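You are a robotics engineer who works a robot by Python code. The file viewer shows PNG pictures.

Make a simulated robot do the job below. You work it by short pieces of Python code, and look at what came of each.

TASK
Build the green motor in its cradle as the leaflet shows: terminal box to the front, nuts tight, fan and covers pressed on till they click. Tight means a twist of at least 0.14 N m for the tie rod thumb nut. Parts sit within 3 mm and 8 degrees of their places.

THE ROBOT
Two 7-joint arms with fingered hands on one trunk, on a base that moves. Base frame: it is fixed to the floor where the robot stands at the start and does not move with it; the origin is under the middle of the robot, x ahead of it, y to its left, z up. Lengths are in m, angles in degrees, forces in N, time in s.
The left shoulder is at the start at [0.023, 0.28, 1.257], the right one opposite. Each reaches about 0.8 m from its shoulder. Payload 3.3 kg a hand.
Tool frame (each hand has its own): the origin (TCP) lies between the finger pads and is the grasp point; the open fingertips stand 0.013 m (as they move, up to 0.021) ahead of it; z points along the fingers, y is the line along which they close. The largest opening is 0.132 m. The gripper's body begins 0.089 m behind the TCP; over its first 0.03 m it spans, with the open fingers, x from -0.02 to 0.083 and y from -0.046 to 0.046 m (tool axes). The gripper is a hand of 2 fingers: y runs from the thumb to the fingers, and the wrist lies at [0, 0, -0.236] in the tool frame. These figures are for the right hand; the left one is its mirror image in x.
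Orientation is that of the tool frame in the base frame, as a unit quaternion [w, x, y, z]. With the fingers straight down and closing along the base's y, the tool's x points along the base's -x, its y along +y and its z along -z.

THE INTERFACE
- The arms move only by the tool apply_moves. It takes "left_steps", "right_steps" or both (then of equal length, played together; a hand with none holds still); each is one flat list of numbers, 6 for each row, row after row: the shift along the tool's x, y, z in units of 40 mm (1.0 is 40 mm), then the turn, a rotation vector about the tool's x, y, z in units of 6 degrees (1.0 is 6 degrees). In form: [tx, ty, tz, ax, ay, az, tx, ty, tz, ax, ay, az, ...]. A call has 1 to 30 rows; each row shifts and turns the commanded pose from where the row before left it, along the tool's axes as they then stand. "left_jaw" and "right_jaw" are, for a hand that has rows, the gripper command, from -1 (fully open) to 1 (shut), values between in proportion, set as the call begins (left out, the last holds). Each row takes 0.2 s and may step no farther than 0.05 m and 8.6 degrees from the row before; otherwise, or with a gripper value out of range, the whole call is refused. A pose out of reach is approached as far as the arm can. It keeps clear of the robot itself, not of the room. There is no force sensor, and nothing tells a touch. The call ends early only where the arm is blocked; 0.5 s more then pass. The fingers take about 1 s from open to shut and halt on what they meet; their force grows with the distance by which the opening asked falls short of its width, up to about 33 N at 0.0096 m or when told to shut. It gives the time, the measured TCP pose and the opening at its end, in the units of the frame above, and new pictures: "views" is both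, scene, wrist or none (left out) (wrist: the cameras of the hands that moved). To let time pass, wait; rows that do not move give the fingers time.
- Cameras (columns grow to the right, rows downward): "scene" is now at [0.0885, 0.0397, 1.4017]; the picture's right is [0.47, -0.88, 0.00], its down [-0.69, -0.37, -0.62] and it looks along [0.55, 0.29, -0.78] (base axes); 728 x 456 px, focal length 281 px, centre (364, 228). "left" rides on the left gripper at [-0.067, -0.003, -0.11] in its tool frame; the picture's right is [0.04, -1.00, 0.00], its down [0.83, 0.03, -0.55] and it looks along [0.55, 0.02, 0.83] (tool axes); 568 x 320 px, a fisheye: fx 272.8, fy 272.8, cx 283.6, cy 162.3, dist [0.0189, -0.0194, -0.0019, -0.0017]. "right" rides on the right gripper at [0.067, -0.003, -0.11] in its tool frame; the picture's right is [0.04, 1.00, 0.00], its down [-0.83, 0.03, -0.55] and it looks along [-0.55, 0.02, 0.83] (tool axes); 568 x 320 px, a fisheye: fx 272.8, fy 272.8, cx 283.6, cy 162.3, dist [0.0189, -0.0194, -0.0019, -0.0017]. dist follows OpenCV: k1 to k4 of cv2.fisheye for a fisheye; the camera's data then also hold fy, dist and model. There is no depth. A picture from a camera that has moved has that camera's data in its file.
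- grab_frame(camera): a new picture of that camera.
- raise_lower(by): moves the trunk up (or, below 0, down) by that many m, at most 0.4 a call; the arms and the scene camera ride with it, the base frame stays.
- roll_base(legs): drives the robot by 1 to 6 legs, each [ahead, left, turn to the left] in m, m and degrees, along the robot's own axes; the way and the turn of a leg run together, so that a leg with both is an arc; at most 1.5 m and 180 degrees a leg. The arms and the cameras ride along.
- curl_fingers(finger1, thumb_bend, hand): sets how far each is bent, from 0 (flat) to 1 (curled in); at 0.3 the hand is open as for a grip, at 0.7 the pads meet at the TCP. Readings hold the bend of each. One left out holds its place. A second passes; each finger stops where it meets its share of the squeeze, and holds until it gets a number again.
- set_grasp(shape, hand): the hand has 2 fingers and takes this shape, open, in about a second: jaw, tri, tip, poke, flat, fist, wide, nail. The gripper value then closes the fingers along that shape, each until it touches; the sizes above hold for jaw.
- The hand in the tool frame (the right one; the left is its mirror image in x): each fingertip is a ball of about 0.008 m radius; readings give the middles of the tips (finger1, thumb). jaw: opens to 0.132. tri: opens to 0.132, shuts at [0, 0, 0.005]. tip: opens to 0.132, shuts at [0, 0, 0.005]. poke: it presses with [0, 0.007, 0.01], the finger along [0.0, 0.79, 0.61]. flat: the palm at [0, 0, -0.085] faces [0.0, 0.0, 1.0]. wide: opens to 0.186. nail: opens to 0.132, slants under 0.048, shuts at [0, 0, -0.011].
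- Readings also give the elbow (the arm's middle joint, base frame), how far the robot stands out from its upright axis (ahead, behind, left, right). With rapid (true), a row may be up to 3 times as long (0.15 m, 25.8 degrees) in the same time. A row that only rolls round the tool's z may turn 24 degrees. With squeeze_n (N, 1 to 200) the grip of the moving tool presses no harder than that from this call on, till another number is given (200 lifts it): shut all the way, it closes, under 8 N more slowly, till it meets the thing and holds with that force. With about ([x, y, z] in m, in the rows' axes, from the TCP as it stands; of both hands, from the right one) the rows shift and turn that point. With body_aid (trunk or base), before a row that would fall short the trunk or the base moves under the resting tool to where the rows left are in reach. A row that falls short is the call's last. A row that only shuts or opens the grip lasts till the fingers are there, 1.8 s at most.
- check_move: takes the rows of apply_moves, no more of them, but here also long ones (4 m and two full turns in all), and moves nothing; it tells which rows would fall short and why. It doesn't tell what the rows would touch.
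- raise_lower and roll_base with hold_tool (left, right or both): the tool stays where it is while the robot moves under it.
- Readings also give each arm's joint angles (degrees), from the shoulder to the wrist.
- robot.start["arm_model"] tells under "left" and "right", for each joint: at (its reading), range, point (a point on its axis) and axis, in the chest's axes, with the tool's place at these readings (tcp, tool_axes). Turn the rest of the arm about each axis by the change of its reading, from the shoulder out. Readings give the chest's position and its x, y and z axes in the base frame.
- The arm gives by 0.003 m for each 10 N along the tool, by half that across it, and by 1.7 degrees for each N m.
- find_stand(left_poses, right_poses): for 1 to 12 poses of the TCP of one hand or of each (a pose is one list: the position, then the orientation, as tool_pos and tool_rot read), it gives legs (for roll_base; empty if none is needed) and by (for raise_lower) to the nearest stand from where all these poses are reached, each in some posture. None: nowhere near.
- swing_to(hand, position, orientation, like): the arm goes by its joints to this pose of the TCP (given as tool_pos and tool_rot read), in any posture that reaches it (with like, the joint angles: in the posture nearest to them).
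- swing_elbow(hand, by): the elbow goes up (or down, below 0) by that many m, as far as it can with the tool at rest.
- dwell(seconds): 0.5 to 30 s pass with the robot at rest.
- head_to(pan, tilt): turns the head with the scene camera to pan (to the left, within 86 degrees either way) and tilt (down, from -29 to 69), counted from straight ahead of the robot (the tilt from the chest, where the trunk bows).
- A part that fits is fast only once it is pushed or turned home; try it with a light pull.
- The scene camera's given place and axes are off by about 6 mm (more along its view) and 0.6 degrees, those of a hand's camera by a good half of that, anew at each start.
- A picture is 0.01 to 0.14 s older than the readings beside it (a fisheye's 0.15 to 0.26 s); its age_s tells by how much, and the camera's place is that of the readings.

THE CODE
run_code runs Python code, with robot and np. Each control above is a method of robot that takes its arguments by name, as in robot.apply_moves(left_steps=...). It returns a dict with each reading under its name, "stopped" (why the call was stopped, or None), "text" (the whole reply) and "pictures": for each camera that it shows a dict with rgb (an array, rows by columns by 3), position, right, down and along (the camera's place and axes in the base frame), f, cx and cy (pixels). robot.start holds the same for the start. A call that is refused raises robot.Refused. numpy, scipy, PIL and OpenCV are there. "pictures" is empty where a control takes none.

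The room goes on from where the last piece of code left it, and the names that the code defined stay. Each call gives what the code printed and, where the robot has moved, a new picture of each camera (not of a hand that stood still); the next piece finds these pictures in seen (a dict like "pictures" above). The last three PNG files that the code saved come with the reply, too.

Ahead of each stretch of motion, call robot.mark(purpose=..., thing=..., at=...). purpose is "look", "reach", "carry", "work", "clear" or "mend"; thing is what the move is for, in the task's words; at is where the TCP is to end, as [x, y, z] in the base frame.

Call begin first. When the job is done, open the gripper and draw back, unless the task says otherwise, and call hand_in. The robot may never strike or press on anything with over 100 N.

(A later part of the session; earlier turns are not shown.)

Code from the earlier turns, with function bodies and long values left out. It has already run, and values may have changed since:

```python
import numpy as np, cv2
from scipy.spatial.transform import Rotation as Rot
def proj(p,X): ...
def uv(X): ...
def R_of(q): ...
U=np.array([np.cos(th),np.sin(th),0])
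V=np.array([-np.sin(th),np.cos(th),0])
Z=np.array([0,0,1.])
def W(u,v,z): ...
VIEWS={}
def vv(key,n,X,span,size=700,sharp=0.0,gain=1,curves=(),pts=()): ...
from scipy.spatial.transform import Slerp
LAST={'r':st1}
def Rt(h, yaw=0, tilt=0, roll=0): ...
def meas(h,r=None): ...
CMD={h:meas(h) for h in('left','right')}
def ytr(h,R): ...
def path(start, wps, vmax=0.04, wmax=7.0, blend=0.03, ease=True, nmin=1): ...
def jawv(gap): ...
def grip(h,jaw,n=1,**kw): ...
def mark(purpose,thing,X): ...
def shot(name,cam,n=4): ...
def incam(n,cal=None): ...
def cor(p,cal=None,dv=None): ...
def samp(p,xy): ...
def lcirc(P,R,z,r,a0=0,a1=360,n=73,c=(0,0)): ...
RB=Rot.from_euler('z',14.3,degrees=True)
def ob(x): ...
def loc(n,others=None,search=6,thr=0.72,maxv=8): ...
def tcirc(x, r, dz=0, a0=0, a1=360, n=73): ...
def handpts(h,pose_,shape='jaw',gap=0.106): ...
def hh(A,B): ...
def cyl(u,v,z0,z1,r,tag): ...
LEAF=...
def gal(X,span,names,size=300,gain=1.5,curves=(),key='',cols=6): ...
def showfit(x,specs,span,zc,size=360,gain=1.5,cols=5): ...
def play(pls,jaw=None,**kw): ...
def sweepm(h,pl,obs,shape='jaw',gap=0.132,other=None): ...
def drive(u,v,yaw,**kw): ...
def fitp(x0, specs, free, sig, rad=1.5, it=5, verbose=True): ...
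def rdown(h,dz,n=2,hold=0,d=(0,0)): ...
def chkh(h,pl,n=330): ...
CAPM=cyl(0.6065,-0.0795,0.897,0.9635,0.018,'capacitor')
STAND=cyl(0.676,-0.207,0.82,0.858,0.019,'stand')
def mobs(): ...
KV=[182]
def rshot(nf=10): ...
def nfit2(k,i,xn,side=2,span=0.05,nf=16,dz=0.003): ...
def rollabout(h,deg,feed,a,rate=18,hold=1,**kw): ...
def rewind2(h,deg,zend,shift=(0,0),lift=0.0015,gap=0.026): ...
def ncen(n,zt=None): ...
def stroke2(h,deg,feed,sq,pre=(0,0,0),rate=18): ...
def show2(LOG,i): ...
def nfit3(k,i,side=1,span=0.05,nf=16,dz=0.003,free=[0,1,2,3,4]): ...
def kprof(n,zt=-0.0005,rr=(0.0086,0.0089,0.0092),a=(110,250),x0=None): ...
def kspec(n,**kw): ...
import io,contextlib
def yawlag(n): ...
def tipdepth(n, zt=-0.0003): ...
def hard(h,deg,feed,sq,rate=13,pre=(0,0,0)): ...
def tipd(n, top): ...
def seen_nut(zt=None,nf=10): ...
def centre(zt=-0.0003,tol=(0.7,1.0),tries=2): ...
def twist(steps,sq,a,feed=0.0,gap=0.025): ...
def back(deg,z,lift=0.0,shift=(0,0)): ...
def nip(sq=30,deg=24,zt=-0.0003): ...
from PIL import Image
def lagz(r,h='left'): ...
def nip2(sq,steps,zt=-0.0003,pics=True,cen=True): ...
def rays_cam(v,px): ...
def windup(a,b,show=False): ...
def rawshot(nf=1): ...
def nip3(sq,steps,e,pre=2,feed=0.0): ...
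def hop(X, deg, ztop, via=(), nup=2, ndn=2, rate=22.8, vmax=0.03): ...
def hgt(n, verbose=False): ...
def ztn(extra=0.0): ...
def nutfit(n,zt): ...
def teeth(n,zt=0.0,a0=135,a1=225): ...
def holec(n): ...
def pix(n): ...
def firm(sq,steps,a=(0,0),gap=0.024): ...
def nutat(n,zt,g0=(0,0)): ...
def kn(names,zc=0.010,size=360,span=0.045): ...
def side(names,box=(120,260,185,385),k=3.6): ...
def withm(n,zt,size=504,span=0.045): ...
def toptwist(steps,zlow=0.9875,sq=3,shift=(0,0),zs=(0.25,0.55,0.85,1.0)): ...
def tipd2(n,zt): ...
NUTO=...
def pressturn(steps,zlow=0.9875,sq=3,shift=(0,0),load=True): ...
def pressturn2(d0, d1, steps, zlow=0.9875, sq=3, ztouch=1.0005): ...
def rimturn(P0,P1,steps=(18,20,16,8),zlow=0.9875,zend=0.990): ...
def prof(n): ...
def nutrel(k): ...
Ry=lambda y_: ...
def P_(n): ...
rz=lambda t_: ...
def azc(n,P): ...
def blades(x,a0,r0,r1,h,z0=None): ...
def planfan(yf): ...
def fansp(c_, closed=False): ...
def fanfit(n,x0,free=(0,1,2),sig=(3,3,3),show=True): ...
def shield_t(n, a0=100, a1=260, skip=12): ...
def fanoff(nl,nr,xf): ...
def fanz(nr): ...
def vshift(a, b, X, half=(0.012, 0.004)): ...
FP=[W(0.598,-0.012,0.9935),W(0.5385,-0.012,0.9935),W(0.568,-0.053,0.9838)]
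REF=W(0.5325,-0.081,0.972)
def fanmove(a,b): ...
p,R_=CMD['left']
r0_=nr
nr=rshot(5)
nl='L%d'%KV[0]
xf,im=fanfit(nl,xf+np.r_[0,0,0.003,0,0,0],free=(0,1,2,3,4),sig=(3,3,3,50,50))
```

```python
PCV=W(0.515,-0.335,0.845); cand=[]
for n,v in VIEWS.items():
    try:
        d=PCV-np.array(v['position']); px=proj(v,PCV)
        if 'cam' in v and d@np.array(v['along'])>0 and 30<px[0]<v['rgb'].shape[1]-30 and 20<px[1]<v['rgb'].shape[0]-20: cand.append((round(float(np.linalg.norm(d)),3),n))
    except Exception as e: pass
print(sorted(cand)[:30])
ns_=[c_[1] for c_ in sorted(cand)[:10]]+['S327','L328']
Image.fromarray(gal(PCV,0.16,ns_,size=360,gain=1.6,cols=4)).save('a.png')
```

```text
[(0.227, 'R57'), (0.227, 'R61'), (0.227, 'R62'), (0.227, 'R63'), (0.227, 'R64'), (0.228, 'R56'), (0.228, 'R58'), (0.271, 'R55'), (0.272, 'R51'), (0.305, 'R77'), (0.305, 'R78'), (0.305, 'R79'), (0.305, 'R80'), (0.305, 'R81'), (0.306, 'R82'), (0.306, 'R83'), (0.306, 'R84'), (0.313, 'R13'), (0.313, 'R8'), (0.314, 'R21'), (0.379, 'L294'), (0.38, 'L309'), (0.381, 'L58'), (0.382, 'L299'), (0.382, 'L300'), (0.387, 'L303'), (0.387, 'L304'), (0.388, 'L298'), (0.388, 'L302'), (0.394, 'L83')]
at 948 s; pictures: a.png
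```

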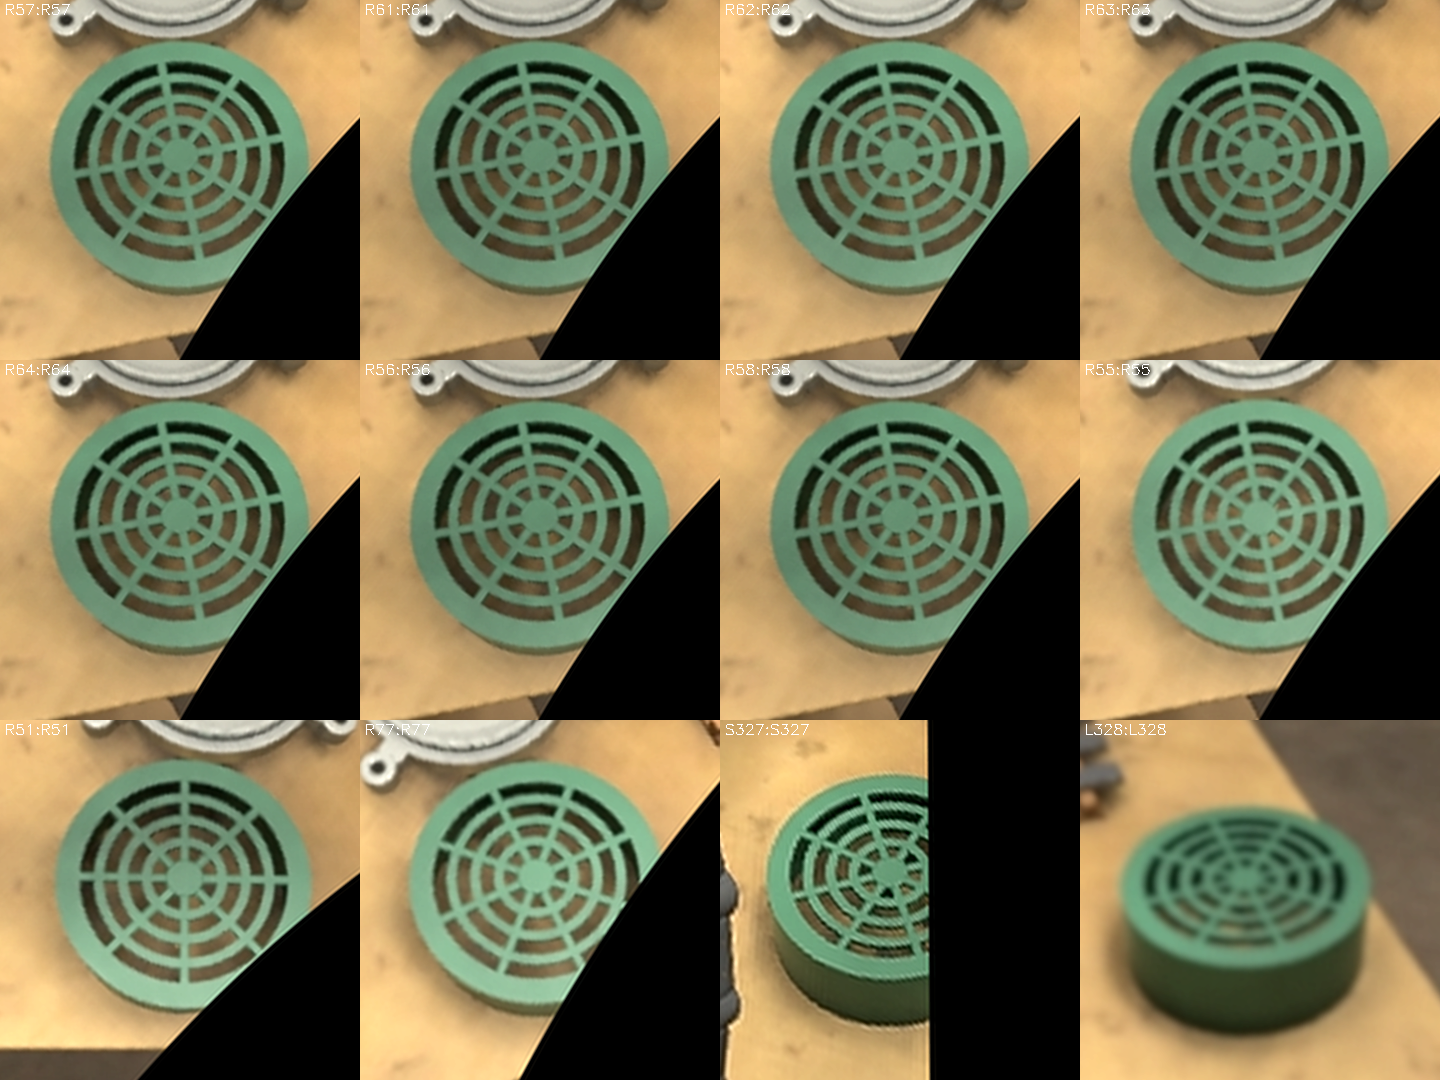

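```python
with contextlib.redirect_stdout(io.StringIO()): loc('L328')
x0=np.array([0.516,-0.336,0.82,0,0,0,0.0535,0.042,0.0425]); sp=[]
def inimg(n,C):
    p_=cor(n); m=proj(p_,C); h_,w_=p_['rgb'].shape[:2]; return (m[:,0]>4)&(m[:,0]<w_-5)&(m[:,1]>4)&(m[:,1]<h_-5)
ch={'ch':(-1,1.2,-0.2)}
for n in['R57','R51','R77','S327','L328']:
    az=azc(n,PCV)
    for zf,ri,a0,a1 in[(1,6,az+100,az+260)]+([(0,6,az-60,az+60),(1,6,az-60,az+60)] if n in('S327','L328') else []):
        m=inimg(n,lcirc(*ob(x0),x0[7]*zf,x0[ri],a0,a1,40))
        if m.sum()>8: sp.append((n,lambda x,zf=zf,ri=ri,a0=a0,a1=a1,m=m:lcirc(*ob(x),x[7]*zf,x[ri],a0,a1,40)[m],{}))
x=fitp(x0,sp,[0,1,6,7],[4,4,3,4],rad=4); x=fitp(x,sp,[0,1,6,7],[3,3,2,2],rad=1.5); xcov=x
# grille: unroll the top face
def polar(n,P,r0,r1,na=720):
    p_=cor(n); a=np.radians(np.arange(na)*360/na); rs=np.arange(r0,r1,0.0002); G=P+rs[:,None,None]*(np.cos(a)[None,:,None]*U+np.sin(a)[None,:,None]*V); return samp(p_,proj(p_,G.reshape(-1,3)).reshape(len(rs),na,2)),rs
I,rs=polar('R51',W(x[0],x[1],0.82+x[7]),0.0,0.06); g=(I[...,1]-I[...,0]); s=g[(rs>0.037)&(rs<0.041)].mean(0); ph=np.angle((s*np.exp(1j*8*np.radians(np.arange(720)/2))).sum()); print('spokes at',np.degrees(ph)/8)
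pr_=np.median(g,1); print([round(r_*1e3,1) for r_,a_,b_ in zip(rs[1:],pr_[1:],pr_[:-1]) if (a_>20)!=(b_>20)])
Image.fromarray(showfit(x,sp,0.15,0.025,size=290)).save('a.png')
```

```text
fit [ 0.5211 -0.336   0.82  ] deg [0. 0. 0.] [0.0538 0.0416 0.0425] sd [0.13 0.1  0.09 0.18] n [40, 40, 37, 22, 23, 23, 39, 40, 40] med [0.04, 0.04, 0.05, -0.06, -0.05, -0.04, 0.07, -0.17, 0.21]
fit [ 0.5211 -0.336   0.82  ] deg [0. 0. 0.] [0.0538 0.0415 0.0425] sd [0.14 0.1  0.09 0.18] n [40, 40, 37, 22, 23, 23, 39, 40, 40] med [0.07, 0.06, 0.07, -0.06, -0.04, -0.04, 0.07, -0.17, 0.19]
spokes at -0.3326535259540506
[np.float64(8.0), np.float64(14.8), np.float64(17.2), np.float64(25.2), np.float64(27.0), np.float64(35.2), np.float64(37.2), np.float64(44.8), np.float64(52.4)]
at 948 s; pictures: a.png
```

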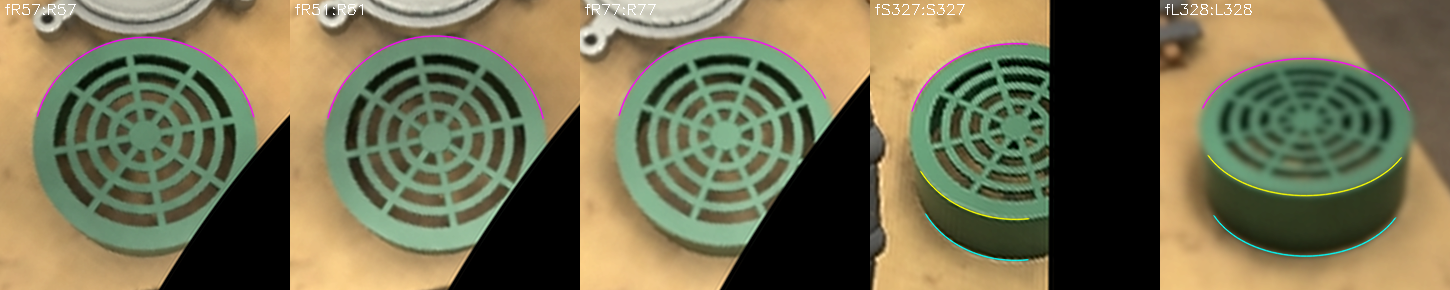

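```python
H=handpts('right',(np.zeros(3),Rot.identity()),'jaw',0.105)
for q,r_,t_ in zip(*H[:3]):
    if q[1]>0.02 and q[2]>-0.09: print(np.round(q*1e3,0),round(r_*1e3,1),t_,end=' | ')
print(); print(uv(CMD['right'][0]),ytr('right',CMD['right'][1]),LAST['r']['right_joint angles'],LAST['r']['robot x, y, heading'],uv(np.r_[LAST['r']['robot x, y, heading'][:2],0]))
```

```text
[ 0. 60.  6.] 8.5 distal | [ 0. 61. -0.] 8.5 distal | [ 0. 61. -6.] 8.5 distal | [  0.  62. -12.] 8.5 distal | [  0.  62. -18.] 8.5 distal | [ -4.  62. -18.] 8.0 DIP | [  4.  62. -18.] 8.0 DIP | [  0.  62. -18.] 10.0 middle | [  0.  62. -26.] 10.0 middle | [  0.  61. -33.] 10.0 middle | [  0.  60. -41.] 10.0 middle | [  0.  60. -49.] 10.0 middle | [ -4.  60. -49.] 10.0 PIP | [  4.  60. -49.] 10.0 PIP | [  0.  60. -49.] 11.0 prox | [  0.  54. -56.] 11.0 prox | [  0.  49. -63.] 11.0 prox | [  0.  43. -69.] 11.0 prox | [  0.  38. -76.] 11.0 prox | [  0.  32. -83.] 11.0 prox | 
[ 0.5664 -0.1772  0.9995] [84.82 33.01 -0.34] [107.4, 45.1, -112.2, 131.2, -41.7, 2.2, 0.6] [0.26, 0.0045, 14.4] [ 0.2531 -0.0599  0.    ]
at 948 s; pictures: none, as the robot has not moved
```

```python
def covplan(y0,y1):
    Ra,Rb=Rt('right',y0,0,0),Rt('right',y1,0,0); XCV=W(0.5211,-0.336,0.8495)
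    a=path(CMD['right'],[(W(0.535,-0.30,0.96),Slerp([0,1],Rot.concatenate([CMD['right'][1],Ra]))(0.8)),(XCV+Z*0.04,Ra)],vmax=0.035,wmax=8.0,blend=0.04)
    b=path((XCV+Z*0.04,Ra),[(XCV,Ra)],vmax=0.02)
    c=path((XCV,Ra),[(W(0.525,-0.32,0.97),Ra),(W(0.555,-0.17,1.06),Slerp([0,1],Rot.concatenate([Ra,Rb]))(0.7)),(W(0.568,-0.02,1.056),Rb),(W(0.568,-0.012,1.04),Rb),(W(0.568,-0.012,0.995),Rb)],vmax=0.035,wmax=6.0,blend=0.05)
    return a,b,c
for y0,y1 in[(0,0),(45,45),(90,90),(45,0),(90,45),(0,45)]:
    a,b,c=covplan(y0,y1); print(y0,y1,end=' '); chkh('right',a+b+c,n=260)
```

```text
0 0 34 right hand would fall short: row 27, 28, 29, 30 (row 27: the arm would meet the other arm; short by 0.025 m and 0.0 degrees; the last pose is in reach with the trunk moved by -0.35 m; with body_aid the robot looks for a place from which the rows are in reach)
45 45 30 right hand would fall short: row 26, 27, 28, 29, 30 (row 26: the arm would meet the other arm; short by 0.025 m and 0.0 degrees; the last pose is in reach with the trunk moved by -0.3 m; with body_aid the robot looks for a place from which the rows are in reac
90 90 29 right hand would fall short: row 25, 26, 27, 28, 29 (row 25: the arm would meet the other arm; short by 0.027 m and 0.0 degrees; the last pose is in reach with the trunk moved by -0.3 m; with body_aid the robot looks for a place from which the rows are in reac
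45 0 30 right hand would fall short: row 26, 27, 28, 29, 30 (row 26: the arm would meet the other arm; short by 0.024 m and 2.0 degrees; the last pose is in reach with the trunk moved by -0.35 m; with body_aid the robot looks for a place from which the rows are in rea
90 45 29 right hand would fall short: row 25, 26, 27, 28, 29 (row 25: the arm would meet the other arm; short by 0.026 m and 2.0 degrees; the last pose is in reach with the trunk moved by -0.3 m; with body_aid the robot looks for a place from which the rows are in reac
0 45 34 right hand would fall short: row 27, 28, 29, 30 (row 27: the arm would meet the other arm; short by 0.024 m and 2.0 degrees; the last pose is in reach with the trunk moved by -0.3 m; with body_aid the robot looks for a place from which the rows are in reach)
at 948 s; pictures: scene
```

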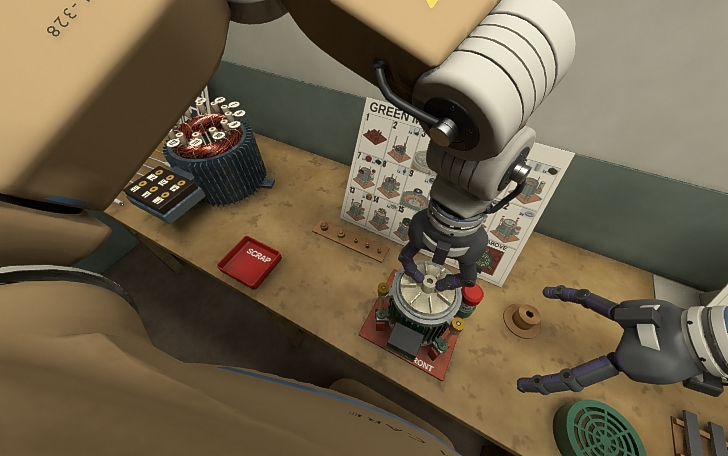

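```python
p,R_=CMD['left']; RLo=Rt('left',-85,33,0); sl_=Slerp([0,1],Rot.concatenate([R_,RLo]))
plL=[(p,R_)]+path((p,R_),[(p+Z*0.04,R_),(W(0.566,0.08,1.055),sl_(0.45)),(W(0.565,0.175,1.005),RLo)],vmax=0.03,wmax=8.0,blend=0.03)
aR,bR,cR=covplan(45,45)
c1=sweepm('left',plL[2:],mobs()+NUTO+[LEAF,cyl(0.568,-0.012,0.98,0.994,0.043,'fan')],gap=0.034); c2=sweepm('right',aR,[CAPM,STAND,LEAF,cyl(0.5211,-0.336,0.82,0.8615,0.054,'cover')]+NUTO,gap=0.132)
ok=chkh('left',plL)&chkh('right',aR+bR)
if ok and c1>4 and c2>4:
    mark('reach','fan cover',aR[-1][0]); play({'left':plL+[plL[-1]],'right':aR+[aR[-1]]*2},{'left':jawv(0.034)},squeeze_n=8)
    nr='R%d'%KV[0]; nl='L%d'%KV[0]; KV[0]+=1; shot(nr,'right',6); shot(nl,'left',8); loc(nr); loc(nl)
    Image.fromarray(np.hstack([vv('a',nr,PCV,0.17,size=600,gain=1.4,curves=[lcirc(*ob(xcov),xcov[7],xcov[6])]),vv('b',nl,W(0.568,-0.012,0.985),0.19,size=600,gain=1.4)])).save('a.png')
```

```text
left clearance mm [('fan', (8.4, 'distal', 0)), ('shaft', (10.9, 'distal', 0)), ('ring', (24.6, 'distal', 0)), ('shield', (28.7, 'distal', 0)), ('nutC', (48.5, 'distal', 3))]
right clearance mm [('cover', (21.6, 'distal', 8)), ('nutA', (88.2, 'distal', 0)), ('capacitor', (88.3, 'distal', 0)), ('stand', (117.2, 'distal', 2)), ('nutB', (156.4, 'distal', 0))]
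16 every row is in reach
13 every row is in reach
left t 952.4 stop None uvz [0.5657 0.1746 1.0064] ytr [-84.93  33.18   0.01] err mm [ 0.7 -0.4  1.4] deg [ 0.04  0.18 -0.06] gap 0.033 tips [[0.0003, 0.0251, 0.0056], [0.0007, -0.0248, 0.0053]] q [107.0, 69.6, -107.3, 128.5, -54.2, 16.9, -21.5]
right t 952.4 stop None uvz [ 0.5196 -0.3353  0.8893] ytr [44.88  0.1   0.06] err mm [-1.5  0.7 -0.2] deg [ 0.06 -0.1   0.12] gap 0.1312 tips [[-0.0004, 0.0742, 0.0051], [-0.0003, -0.0745, 0.0034]] q [103.5, 40.7, -126.4, 133.3, -62.4, -11.5, 41.9]
R336 matches [('S131', 252), ('S130', 248), ('S133', 247), ('S134', 246), ('S132', 246), ('S129', 243), ('S128', 243), ('S127', 242)]
S127 R336 80 0.31 | S128 R336 80 0.34 | S129 R336 80 0.31 | S130 R336 80 0.31 | S131 R336 80 0.31 | S132 R336 80 0.30 | S133 R336 80 0.28 | S134 R336 80 0.28 | 
R336 [1.  1.4 0.5] [ 0.02  0.03 -0.02] | 
tool [ 0.5203 -0.3337  0.8902] [44.99  0.1  -0.05]
L336 matches [('L97', 76), ('L111', 75), ('L104', 75), ('L107', 74), ('L95', 73), ('L108', 73), ('L98', 72), ('L96', 72)]
L95 L336 73 0.55 | L96 L336 72 0.48 | L97 L336 76 0.51 | L98 L336 72 0.49 | L104 L336 75 0.47 | L107 L336 74 0.44 | L108 L336 73 0.47 | L111 L336 75 0.46 | 
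L336 [-0.7 -0.7 -2.7] [-0.23 -0.02  0.21] | 
tool [0.5646 0.1766 1.0072] [-85.21  33.41   0.18]
at 952 s; pictures: scene, right, left, a.png
```

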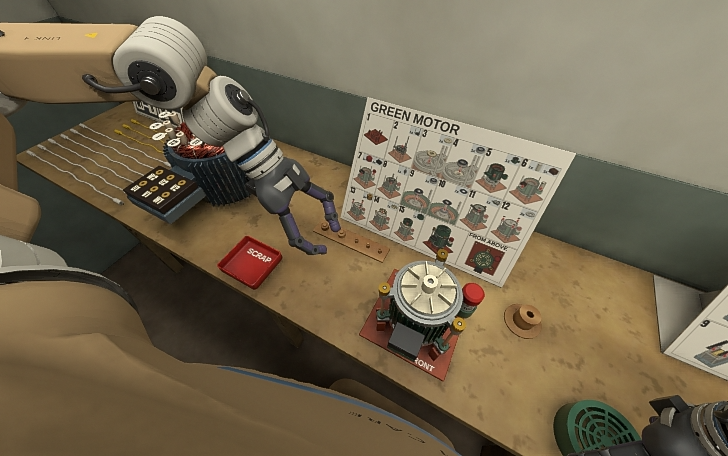

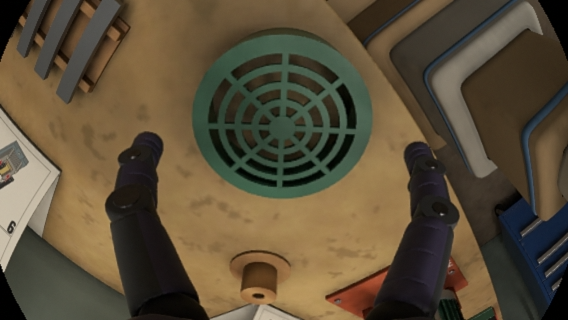

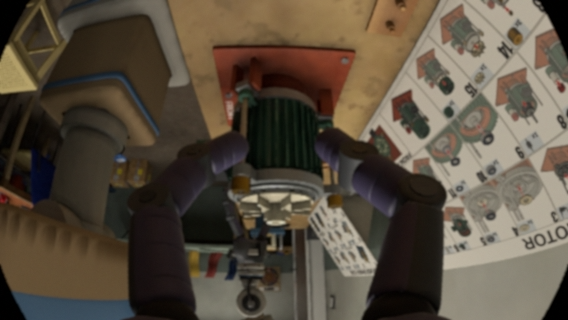

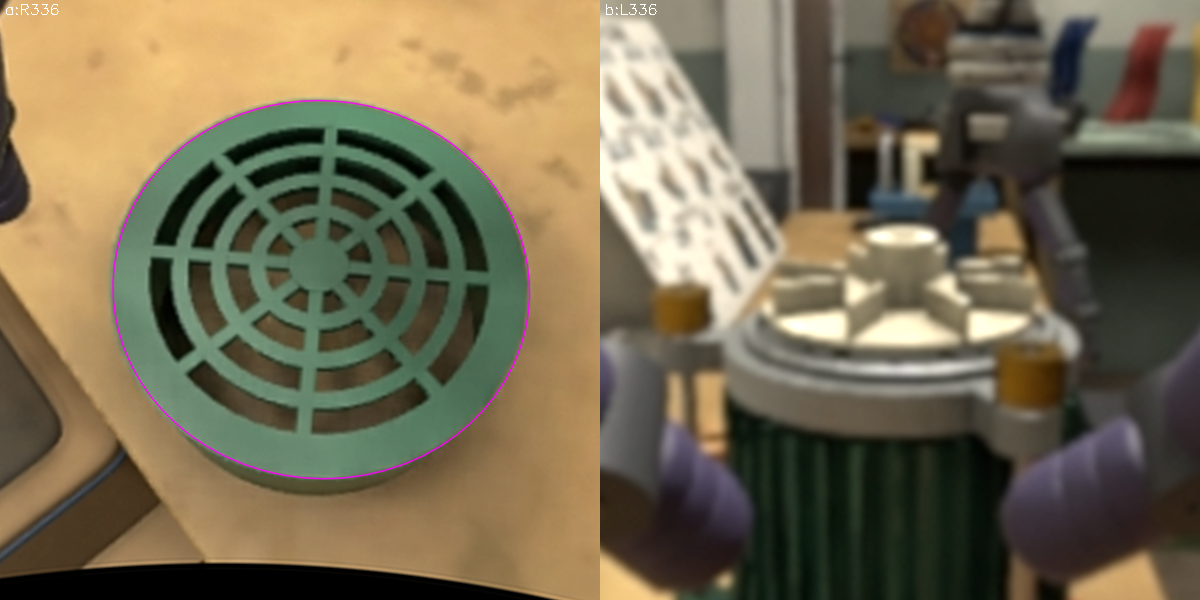

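```python
def covsp(c_,side_=False):
    # x: centre of the cover's top in the tool frame; the right camera sits on tool +x
    sp=[(c_,lambda x:tcirc(x,0.0538,0,110,250,50),{})]+[(c_,lambda x,a_=a_:tcirc(x,0.0448,0,a_+6,a_+39,10),{}) for a_ in range(0,360,45) if a_ not in(45,90,225,270)]
    sp+=[(c_,lambda x:tcirc(x,0.0538,0,-70,70,50),{}),(c_,lambda x:tcirc(x,0.0538,0.0415,-22,22,16),{})]
    return sp
def covfit(n,x0,free=(0,1,2),sig=(3,3,3),parts=None):
    c_=incam(n); sp=covsp(c_); x=np.array(x0,float)
    if parts: sp=[sp[i] for i in parts]
    with contextlib.redirect_stdout(io.StringIO()): x=fitp(x,sp,list(free),list(sig),rad=3,verbose=False)
    x=fitp(x,sp,list(free),list(sig),rad=1.5)
    im=cv2.resize(np.clip(c_['rgb'][0:270,130:440].astype(np.float32)*1.5,0,255).astype(np.uint8),None,fx=2.3,fy=2.3,interpolation=cv2.INTER_CUBIC)
    for s in sp:
        for q in proj(c_,s[1](x)): cv2.circle(im,(int((q[0]-130+0.5)*2.3),int((q[1]+0.5)*2.3)),1,(255,0,0),-1)
    return x,im
Rm=meas('right')[1]; nz=Rm.inv().apply([0,0,-1.]); xc,im=covfit(nr,[0,0,0.8897-0.8615,-nz[1],nz[0],0]); print(np.round(xc[:3]*1e3,2)); Image.fromarray(im).save('a.png')
for y1 in(45,0,90):
    a,b,c=covplan(45,y1); print(y1,end=' '); chkh('right',b+c,n=300)
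```

```text
fit [-0.0004 -0.0018  0.0316] deg [-0.06  0.1   0.  ] [] sd [0.05 0.08 0.13] n [0, 10, 10, 10, 10, 0, 3] med [None, -0.08, 0.13, -0.16, 0.07, None, -0.07]
[-0.45 -1.76 31.62]
45 21 right hand would fall short: row 18, 19 (row 18: the arm would meet the robot's body; short by 0.017 m and 0.0 degrees; the last pose is in reach with the trunk moved by -0.25 m; with body_aid the robot looks for a place from which the rows are in reach)
0 21 right hand would fall short: row 18, 19 (row 18: the arm would meet the robot's body; short by 0.016 m and 1.0 degrees; the last pose is in reach with the trunk moved by -0.3 m; with body_aid the robot looks for a place from which the rows are in reach)
90 21 right hand would fall short: row 18, 19 (row 18: the arm would meet the robot's body; short by 0.019 m and 2.0 degrees; the last pose is in reach with the trunk moved by -0.3 m; with body_aid the robot looks for a place from which the rows are in reach)
at 952 s; pictures: scene, a.png
```

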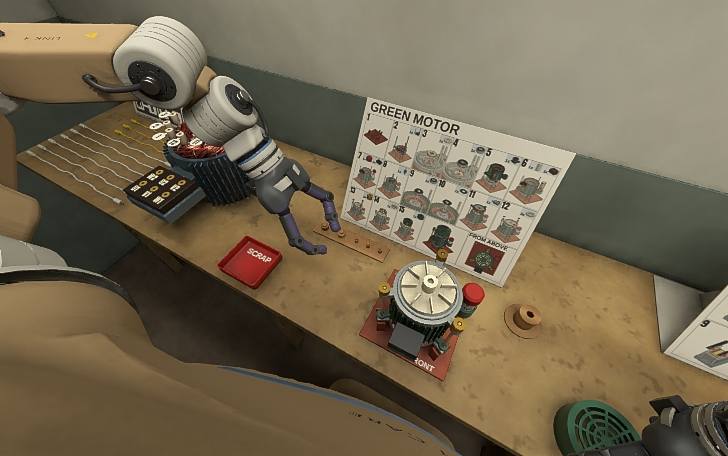

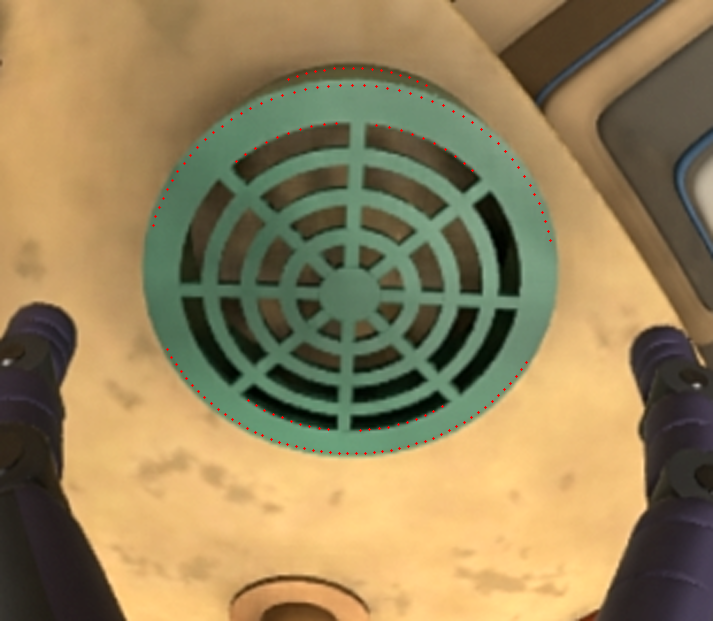

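```python
def covsp(c_,side_=False):
    return [(c_,lambda x:tcirc(x,0.0538,0,115,245,50),{}),(c_,lambda x:tcirc(x,0.0538,0,-65,65,50),{}),(c_,lambda x:tcirc(x,0.0538,0.0415,-22,22,16),{}),(c_,lambda x:tcirc(x,0.0440,0,6,39,10),{}),(c_,lambda x:tcirc(x,0.0440,0,-39,-6,10),{})]
xc,im=covfit(nr,[0.0005,-0.0015,0.8897-0.8615,-nz[1],nz[0],0]); print(np.round(xc[:3]*1e3,2))
if np.abs(xc[:2]).max()<0.004 and abs(xc[2]-0.0282)<0.002:
    p,R_=CMD['right']; D=R_.apply([xc[0],xc[1],0]); D[2]=-(xc[2]+0.0115)
    mark('reach','fan cover',p+D); play({'right':[(p+np.r_[D[:2]*min(1,f*2),D[2]*f],R_) for f in(0.2,0.55,0.85,1,1)]},{'right':jawv(0.122)},squeeze_n=7)
    nr='R%d'%KV[0]; KV[0]+=1; shot(nr,'right',3); xc,im2=covfit(nr,[0,0,-0.0115,-nz[1],nz[0],0],parts=[0,1,3,4]); print(np.round(xc[:3]*1e3,2))
    Image.fromarray(np.hstack([im,im2])).save('a.png')
else: Image.fromarray(im).save('a.png')
```

```text
fit [ 0.0011 -0.0017  0.0282] deg [-0.06  0.1   0.  ] [] sd [0.05 0.08 0.15] n [50, 50, 16, 10, 10] med [0.1, -0.32, -0.34, 0.16, 0.27]
[ 1.12 -1.75 28.19]
right t 953.8 stop None uvz [ 0.5203 -0.3365  0.8509] ytr [44.88  0.1   0.06] err mm [-1.2  1.5  1.1] deg [ 0.06 -0.1   0.12] gap 0.1216 tips [[0.0005, 0.069, 0.0064], [-0.0002, -0.0691, 0.0051]] q [94.1, 41.3, -123.9, 128.1, -62.5, -17.0, 36.9]
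fit [-0.0006  0.0006 -0.011 ] deg [-0.06  0.1   0.  ] [] sd [0.05 0.06 0.11] n [50, 50, 10, 10] med [0.05, -0.54, 0.08, 0.09]
[ -0.63   0.6  -11.02]
at 954 s; pictures: scene, right, a.png
```

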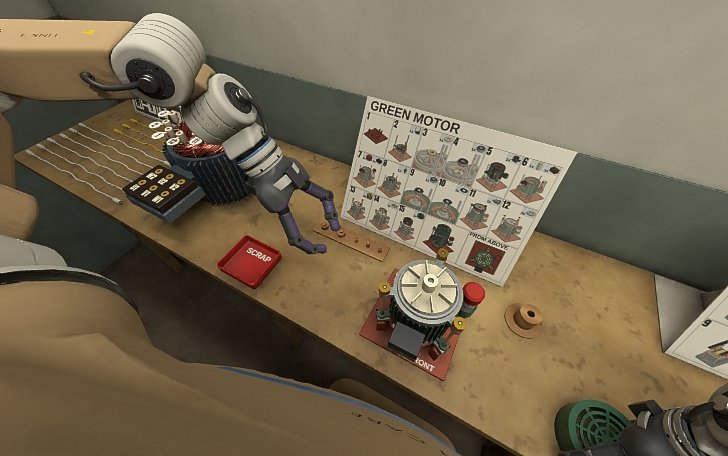

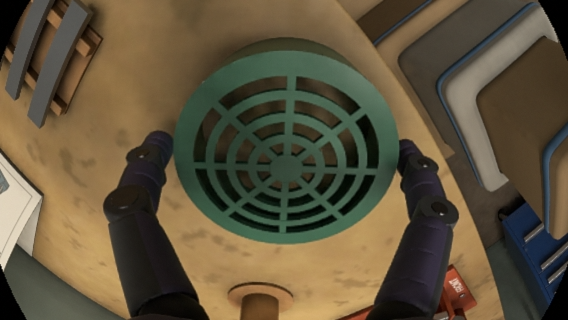

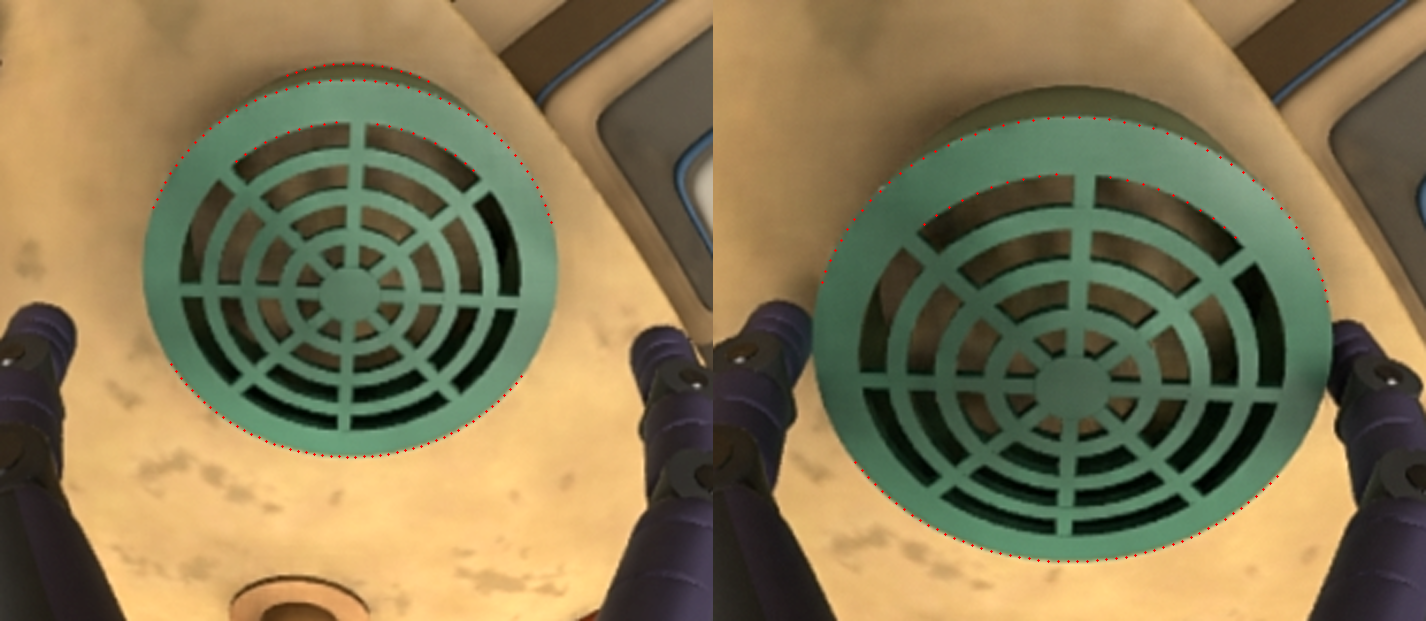

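```python
grip('right',1.0,3,squeeze_n=7); p,R_=CMD['right']
if 0.098<LAST['r']['right_finger_gap']<0.111:
    mark('carry','fan cover',W(0.568,-0.012,1.045))
    pl=[(p+Z*0.004,R_)]+path((p+Z*0.004,R_),[(p+Z*0.07,R_),(W(0.55,-0.255,1.04),Rt('right',15,0,0))],vmax=0.03,wmax=6.0,blend=0.05)
    if chkh('right',pl):
        play({'right':pl+[pl[-1]]}); nr='R%d'%KV[0]; KV[0]+=1; shot(nr,'right',4); xc,im2=covfit(nr,xc,free=(0,1,2,3,4),sig=(3,3,3,50,50)); Image.fromarray(im2).save('a.png')
```

```text
right t 955.6 stop None uvz [ 0.5204 -0.3367  0.8508] ytr [44.88  0.1   0.06] err mm [-1.2  1.4  1. ] deg [ 0.06 -0.1   0.12] gap 0.1026 tips [[0.0, 0.0587, 0.0047], [-0.001, -0.0604, 0.004]] q [94.1, 41.4, -123.9, 128.1, -62.4, -17.0, 36.8]
10 every row is in reach
right t 958.1 stop None uvz [ 0.5486 -0.2536  1.0391] ytr [15.13 -0.2   0.3 ] err mm [-1.4  1.4 -0.9] deg [ 0.3   0.2  -0.13] gap 0.1024 tips [[0.0, 0.0587, 0.0047], [-0.001, -0.0604, 0.004]] q [124.4, 27.2, -108.6, 129.8, -69.2, 21.3, 86.7]
fit [-0.0007 -0.0003 -0.0117] deg [0.18 0.47 0.  ] [] sd [0.04 0.06 0.11 2.74 1.31] n [49, 48, 16, 10, 10] med [0.07, -0.3, 0.02, 0.05, 0.08]
at 958 s; pictures: scene, right, a.png
```

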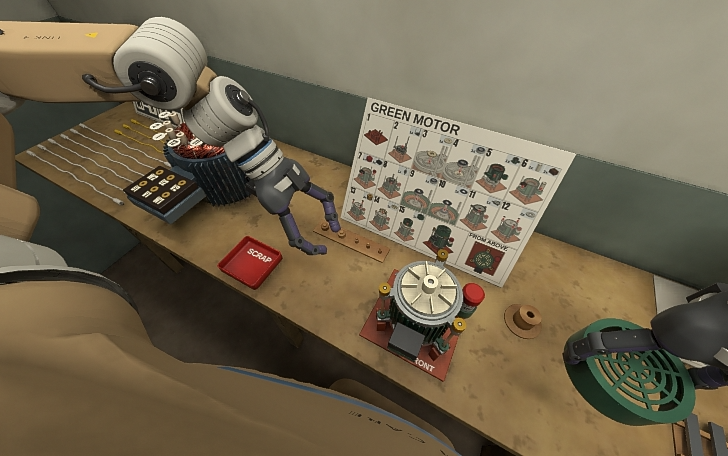

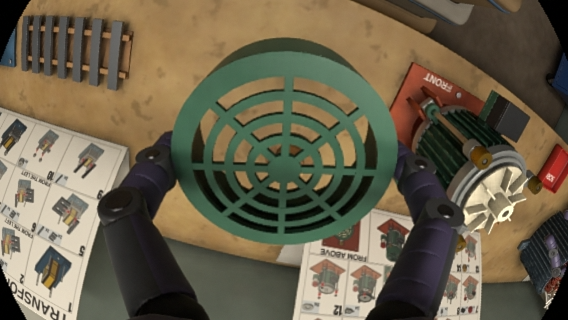

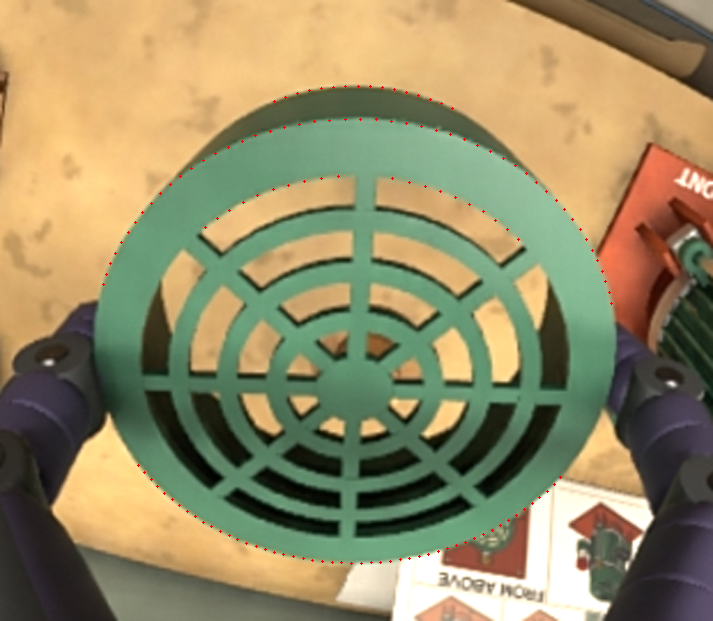

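```python
drive(0.253,-0.008,0)
for h_ in('left','right'): print(h_,uv(CMD[h_][0]))
Rc=Rt('right',0,0,0); XHc=W(0.568,-0.012,1.044)-Rc.apply([-0.0005,-0.0004,0])+W(0.0012,-0.0012,0)
pl=path(CMD['right'],[(W(0.565,-0.10,1.052),Rt('right',5,0,0)),(XHc+Z*0.004,Rc),(XHc,Rc)],vmax=0.028,wmax=5.0,blend=0.02)
othL=[handpts('left',CMD['left'],'jaw',0.034)]
cl=sweepm('right',pl+[(XHc-Z*0.04,Rc)],mobs()+NUTO+[LEAF],gap=0.105,other=othL); ok=chkh('right',pl+[(XHc-Z*0.025,Rc),(XHc-Z*0.05,Rc)])
if ok:
    play({'right':pl+[pl[-1]]*2}); nr='R%d'%KV[0]; nl='L%d'%KV[0]; KV[0]+=1; shot(nr,'right',6); shot(nl,'left',8); loc(nl)
    xc,im2=covfit(nr,xc,free=(0,1,2,3,4),sig=(3,3,3,50,50)); Image.fromarray(np.hstack([im2,vv('b',nl,W(0.568,-0.012,1.0),0.17,size=im2.shape[0],gain=1.4)])).save('a.png')
```

```text
[[1.4454414037937408e-05, 0.05195608785374868, -0.09999999999999964]] None [ 0.251  -0.0111  0.    ] 0.0 [0.2539, 0.0585, 1.2557]
left [0.5649 0.2282 1.0066] [-85.17  33.14  -0.09] [108.3, 69.5, -109.3, 128.6, -53.4, 16.9, -21.5]
right [ 0.5495 -0.1986  1.0401] [15.13 -0.23  0.41] [124.4, 27.2, -108.5, 129.8, -69.2, 21.3, 86.6]
left [0.5649 0.2282 1.0066]
right [ 0.5495 -0.1986  1.0401]
right clearance mm [('ring', (13.7, 'distal', 9)), ('shield', (16.4, 'distal', 9)), ('nutC', (20.1, 'distal', 9)), ('nutA', (20.3, 'distal', 9)), ('shaft', (33.5, 'distal', 5))]
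11 every row is in reach
right t 962.6 stop None uvz [ 0.5695 -0.0165  1.0448] ytr [ 0.06 -0.09 -0.24] err mm [ 0.8 -3.7  0.8] deg [-0.24  0.09 -0.06] gap 0.1023 tips [[0.0, 0.0587, 0.0047], [-0.001, -0.0604, 0.004]] q [120.6, -7.5, -103.0, 96.0, -69.3, 27.3, 105.4]
L339 matches [('L95', 93), ('L107', 91), ('L97', 90), ('L111', 90), ('L92', 89), ('L108', 89), ('L104', 89), ('L98', 88)]
L92 L339 80 0.38 | L95 L339 80 0.40 | L97 L339 80 0.38 | L98 L339 80 0.42 | L104 L339 80 0.45 | L107 L339 80 0.39 | L108 L339 80 0.40 | L111 L339 80 0.41 | 
L339 [ 0.6 -0.1 -1.2] [-0.29 -0.    0.02] | 
tool [0.5652 0.2274 1.0072] [-85.19  33.47  -0.01]
fit [-0.0009 -0.0003 -0.0116] deg [0.2  0.52 0.  ] [] sd [0.04 0.07 0.12 2.79 1.47] n [50, 47, 14, 10, 10] med [0.05, -0.43, 0.04, 0.14, 0.01]
at 963 s; pictures: scene, right, left, a.png
```

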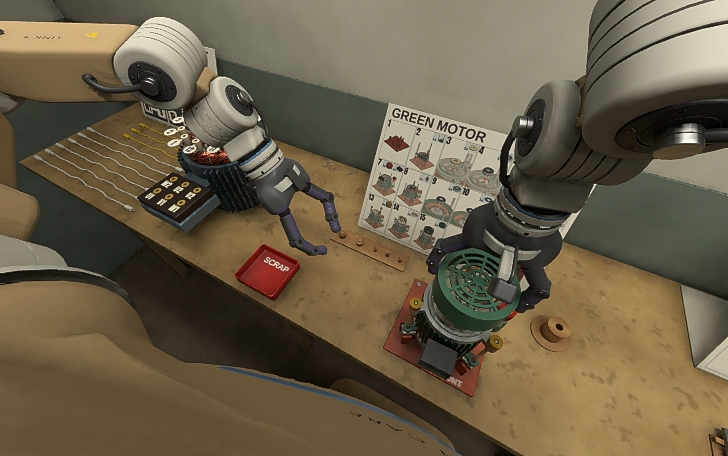

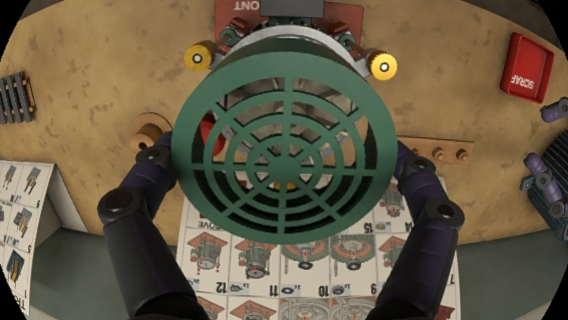

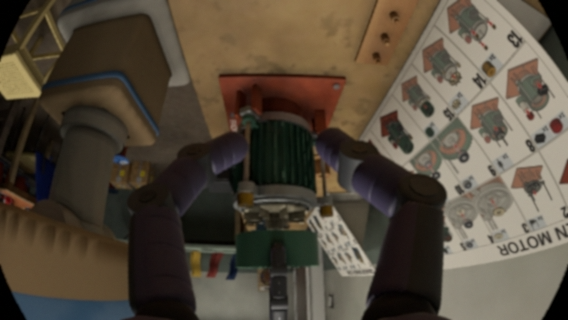

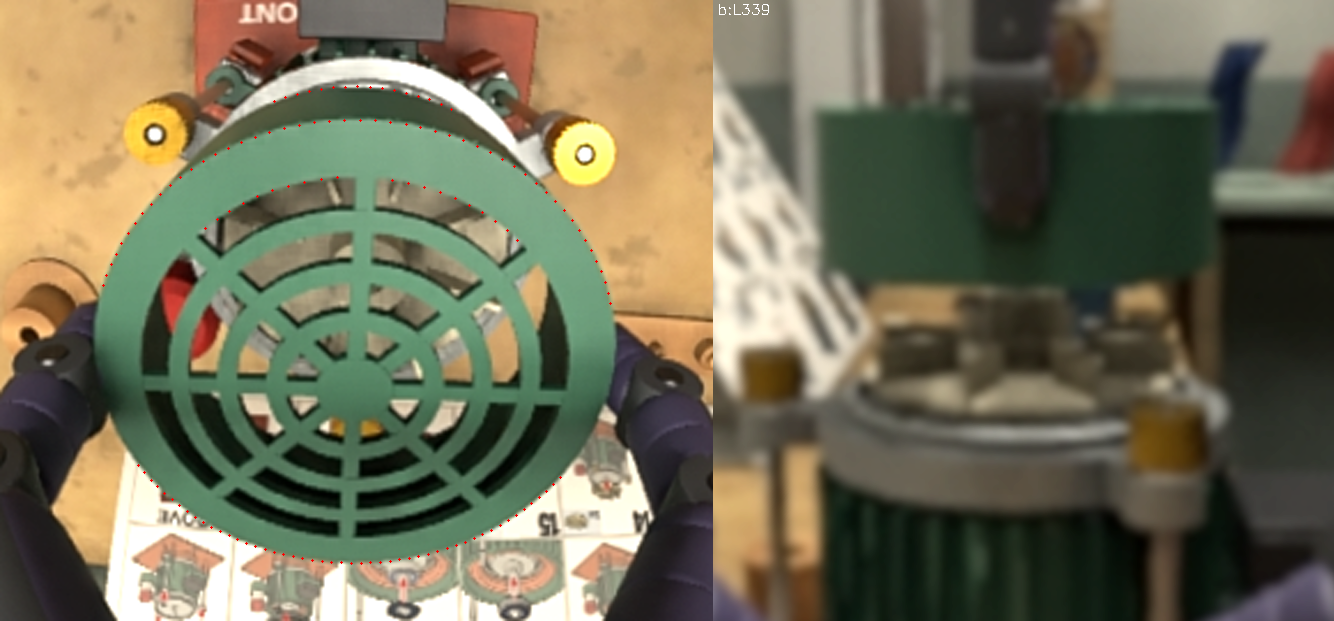

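```python
def covoff(nr,nl,xc,verbose=True):
    c_=incam(nr); rd=VIEWS[nr]['read']; p0=np.array(rd['right_tool_pos']); R0=R_of(rd['right_tool_rot']); nz=R0.inv().apply([0,0,-1.])
    x=np.r_[R0.inv().apply(W(0.568,-0.012,0.9737)-p0),-nz[1],nz[0],0]
    def nutc(x,sg): return x[:3]+Rot.from_rotvec([x[3],x[4],0]).apply(Rot.from_euler('z',x[5]).apply([0.0351,sg*0.0608,-0.0146]))
    def ring(x,sg,r_,a0,a1,k): return tcirc(np.r_[nutc(x,sg),x[3:6]],r_,0,a0,a1,k)
    ch={'ch':(1,0,-1)}; sp=[(c_,lambda x,sg=sg:ring(x,sg,0.0033,0,360,24),ch) for sg in(1,-1)]+[(c_,lambda x,sg=sg:ring(x,sg,0.0091,sg*60-50,sg*60+70,20),ch) for sg in(1,-1)]
    with contextlib.redirect_stdout(io.StringIO()):
        x=fitp(x,sp[2:],[0,1],[5,5],rad=7,verbose=False); x=fitp(x,sp,[0,1,2,5],[3,3,1.5,30],rad=2.5,verbose=False); x=fitp(x,sp,[0,1,2,5],[3,3,1.5,30],rad=1.5,verbose=False)
        spf=[(c_,lambda x:tcirc(x,0.0559,0,-42,-22,14),{}),(c_,lambda x:tcirc(x,0.0559,0,22,42,14),{})]; y=fitp(x,spf,[0,1],[2,2],rad=1.5,verbose=False)
    cb=xc[:3]+Rot.from_rotvec([xc[3],xc[4],0]).apply([0,0,0.0415]); d1=uv(R0.apply(x[:3]-cb)); d2=uv(R0.apply(y[:3]-cb)); zb=0.9737-d1[2]
    cz=R0.apply(Rot.from_rotvec([xc[3],xc[4],0]).apply([0,0,-1.])); print('right cam: by nuts',np.round(d1*1e3,2),'by flange',np.round(d2[:2]*1e3,2),'turn',round(np.degrees(x[5]),2),'cover bottom z',round(zb,4),'cover leans (u,v) deg',np.round(np.degrees(uv(cz)[:2]),2))
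    pr=cor(nl)
    def silh(z,r,sides=(-1,1),w=0.001):
        C=W(0.568,-0.012,z); v_=C-pr['position']; v_[2]=0; e=np.cross(v_,Z); e/=np.linalg.norm(e); e*=np.sign(e@U); out=[]
        for sg in sides:
            rr=r/np.sqrt(1-(r/np.linalg.norm(v_))**2); s=np.arange(-0.005,0.005,0.00005); I=np.mean([samp(pr,proj(pr,C+Z*dz+np.outer(sg*(rr+s),e))[None])[0] for dz in(-w,0,w)],0)
            g=np.linalg.norm(I[24:]-I[:-24],axis=1); k=g.argmax(); wv=np.clip(g-0.6*g[k],0,None)*(np.abs(np.arange(len(g))-k)<30); out.append(round(float(sg*((s[12:-12]*wv).sum()/wv.sum()))*1e3,2))
        return out
    print('left cam u of edges (front, rear): cover',silh(zb+0.03,0.0538),silh(zb+0.008,0.0538),'flange',silh(0.9715,0.0559))
    im=cv2.resize(np.clip(c_['rgb'][0:130,160:420].astype(np.float32)*1.3,0,255).astype(np.uint8),None,fx=3.4,fy=3.4,interpolation=cv2.INTER_CUBIC)
    for s_,xx in[(s_,x) for s_ in sp]+[(s_,y) for s_ in spf]:
        for q in proj(c_,s_[1](xx)): cv2.circle(im,(int((q[0]-160+0.5)*3.4),int((q[1]+0.5)*3.4)),1,(255,0,0),-1)
    Image.fromarray(np.hstack([im,vv('b',nl,W(0.568,-0.012,0.99),0.15,size=im.shape[0],gain=1.5)])).save('a.png'); return d1,d2
d1,d2=covoff(nr,nl,xc)
```

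```text
right cam: by nuts [ -1.93   3.72 -41.03] by flange [-1.76  2.87] turn 0.03 cover bottom z 1.0147 cover leans (u,v) deg [ 0.6  -0.04]
left cam u of edges (front, rear): cover [-2.63, 1.0] [1.3, 1.72] flange [0.19, 1.28]
at 963 s; pictures: a.png
```

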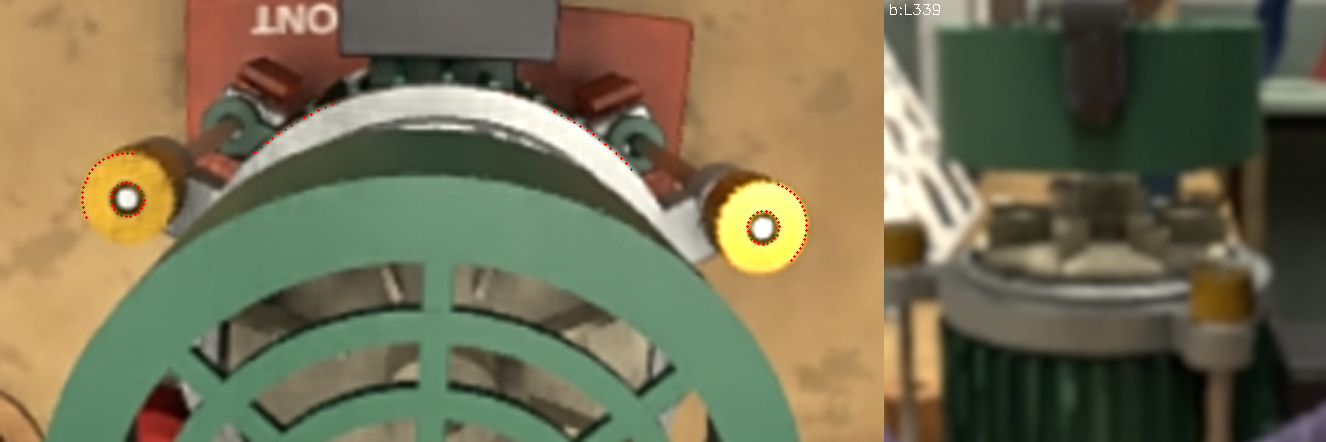

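```python
p,R_=CMD['right']; D=W(-0.0013,0.0033,-0.0325)
play({'right':[(p+np.r_[D[:2]*min(1,f*3+0.2),D[2]*f],R_) for f in(0.1,0.35,0.65,0.88,1,1,1)]})
def look2():
    global nr,nl,xc
    nr='R%d'%KV[0]; nl_='L%d'%KV[0]; KV[0]+=1; shot(nr,'right',5); shot(nl_,'left',8)
    with contextlib.redirect_stdout(io.StringIO()): loc(nl_,others=['L339','L95','L107','L97'])
    nl=nl_; xc,im2=covfit(nr,xc,free=(0,1,2,3,4),sig=(3,3,3,50,50)); return covoff(nr,nl,xc)
d1,d2=look2()
```

```text
right t 964.1 stop None uvz [ 0.5675 -0.0114  1.0121] ytr [ 0.06 -0.09 -0.24] err mm [ 0.1 -1.9  0.6] deg [-0.24  0.09 -0.06] gap 0.1023 tips [[0.0, 0.0587, 0.0047], [-0.001, -0.0604, 0.004]] q [116.2, -9.1, -105.1, 96.0, -67.7, 22.8, 106.4]
fit [-0.0009 -0.0004 -0.0117] deg [0.26 0.62 0.  ] [] sd [0.04 0.06 0.11 2.66 1.33] n [46, 48, 16, 10, 10] med [-0.02, -0.4, 0.03, 0.07, 0.08]
right cam: by nuts [ 0.1   0.33 -9.02] by flange [ 0.32 -0.4 ] turn 0.06 cover bottom z 0.9827 cover leans (u,v) deg [0.71 0.02]
left cam u of edges (front, rear): cover [-0.43, -0.01] [-1.19, 1.1] flange [0.16, 4.17]
at 964 s; pictures: scene, right, a.png
```

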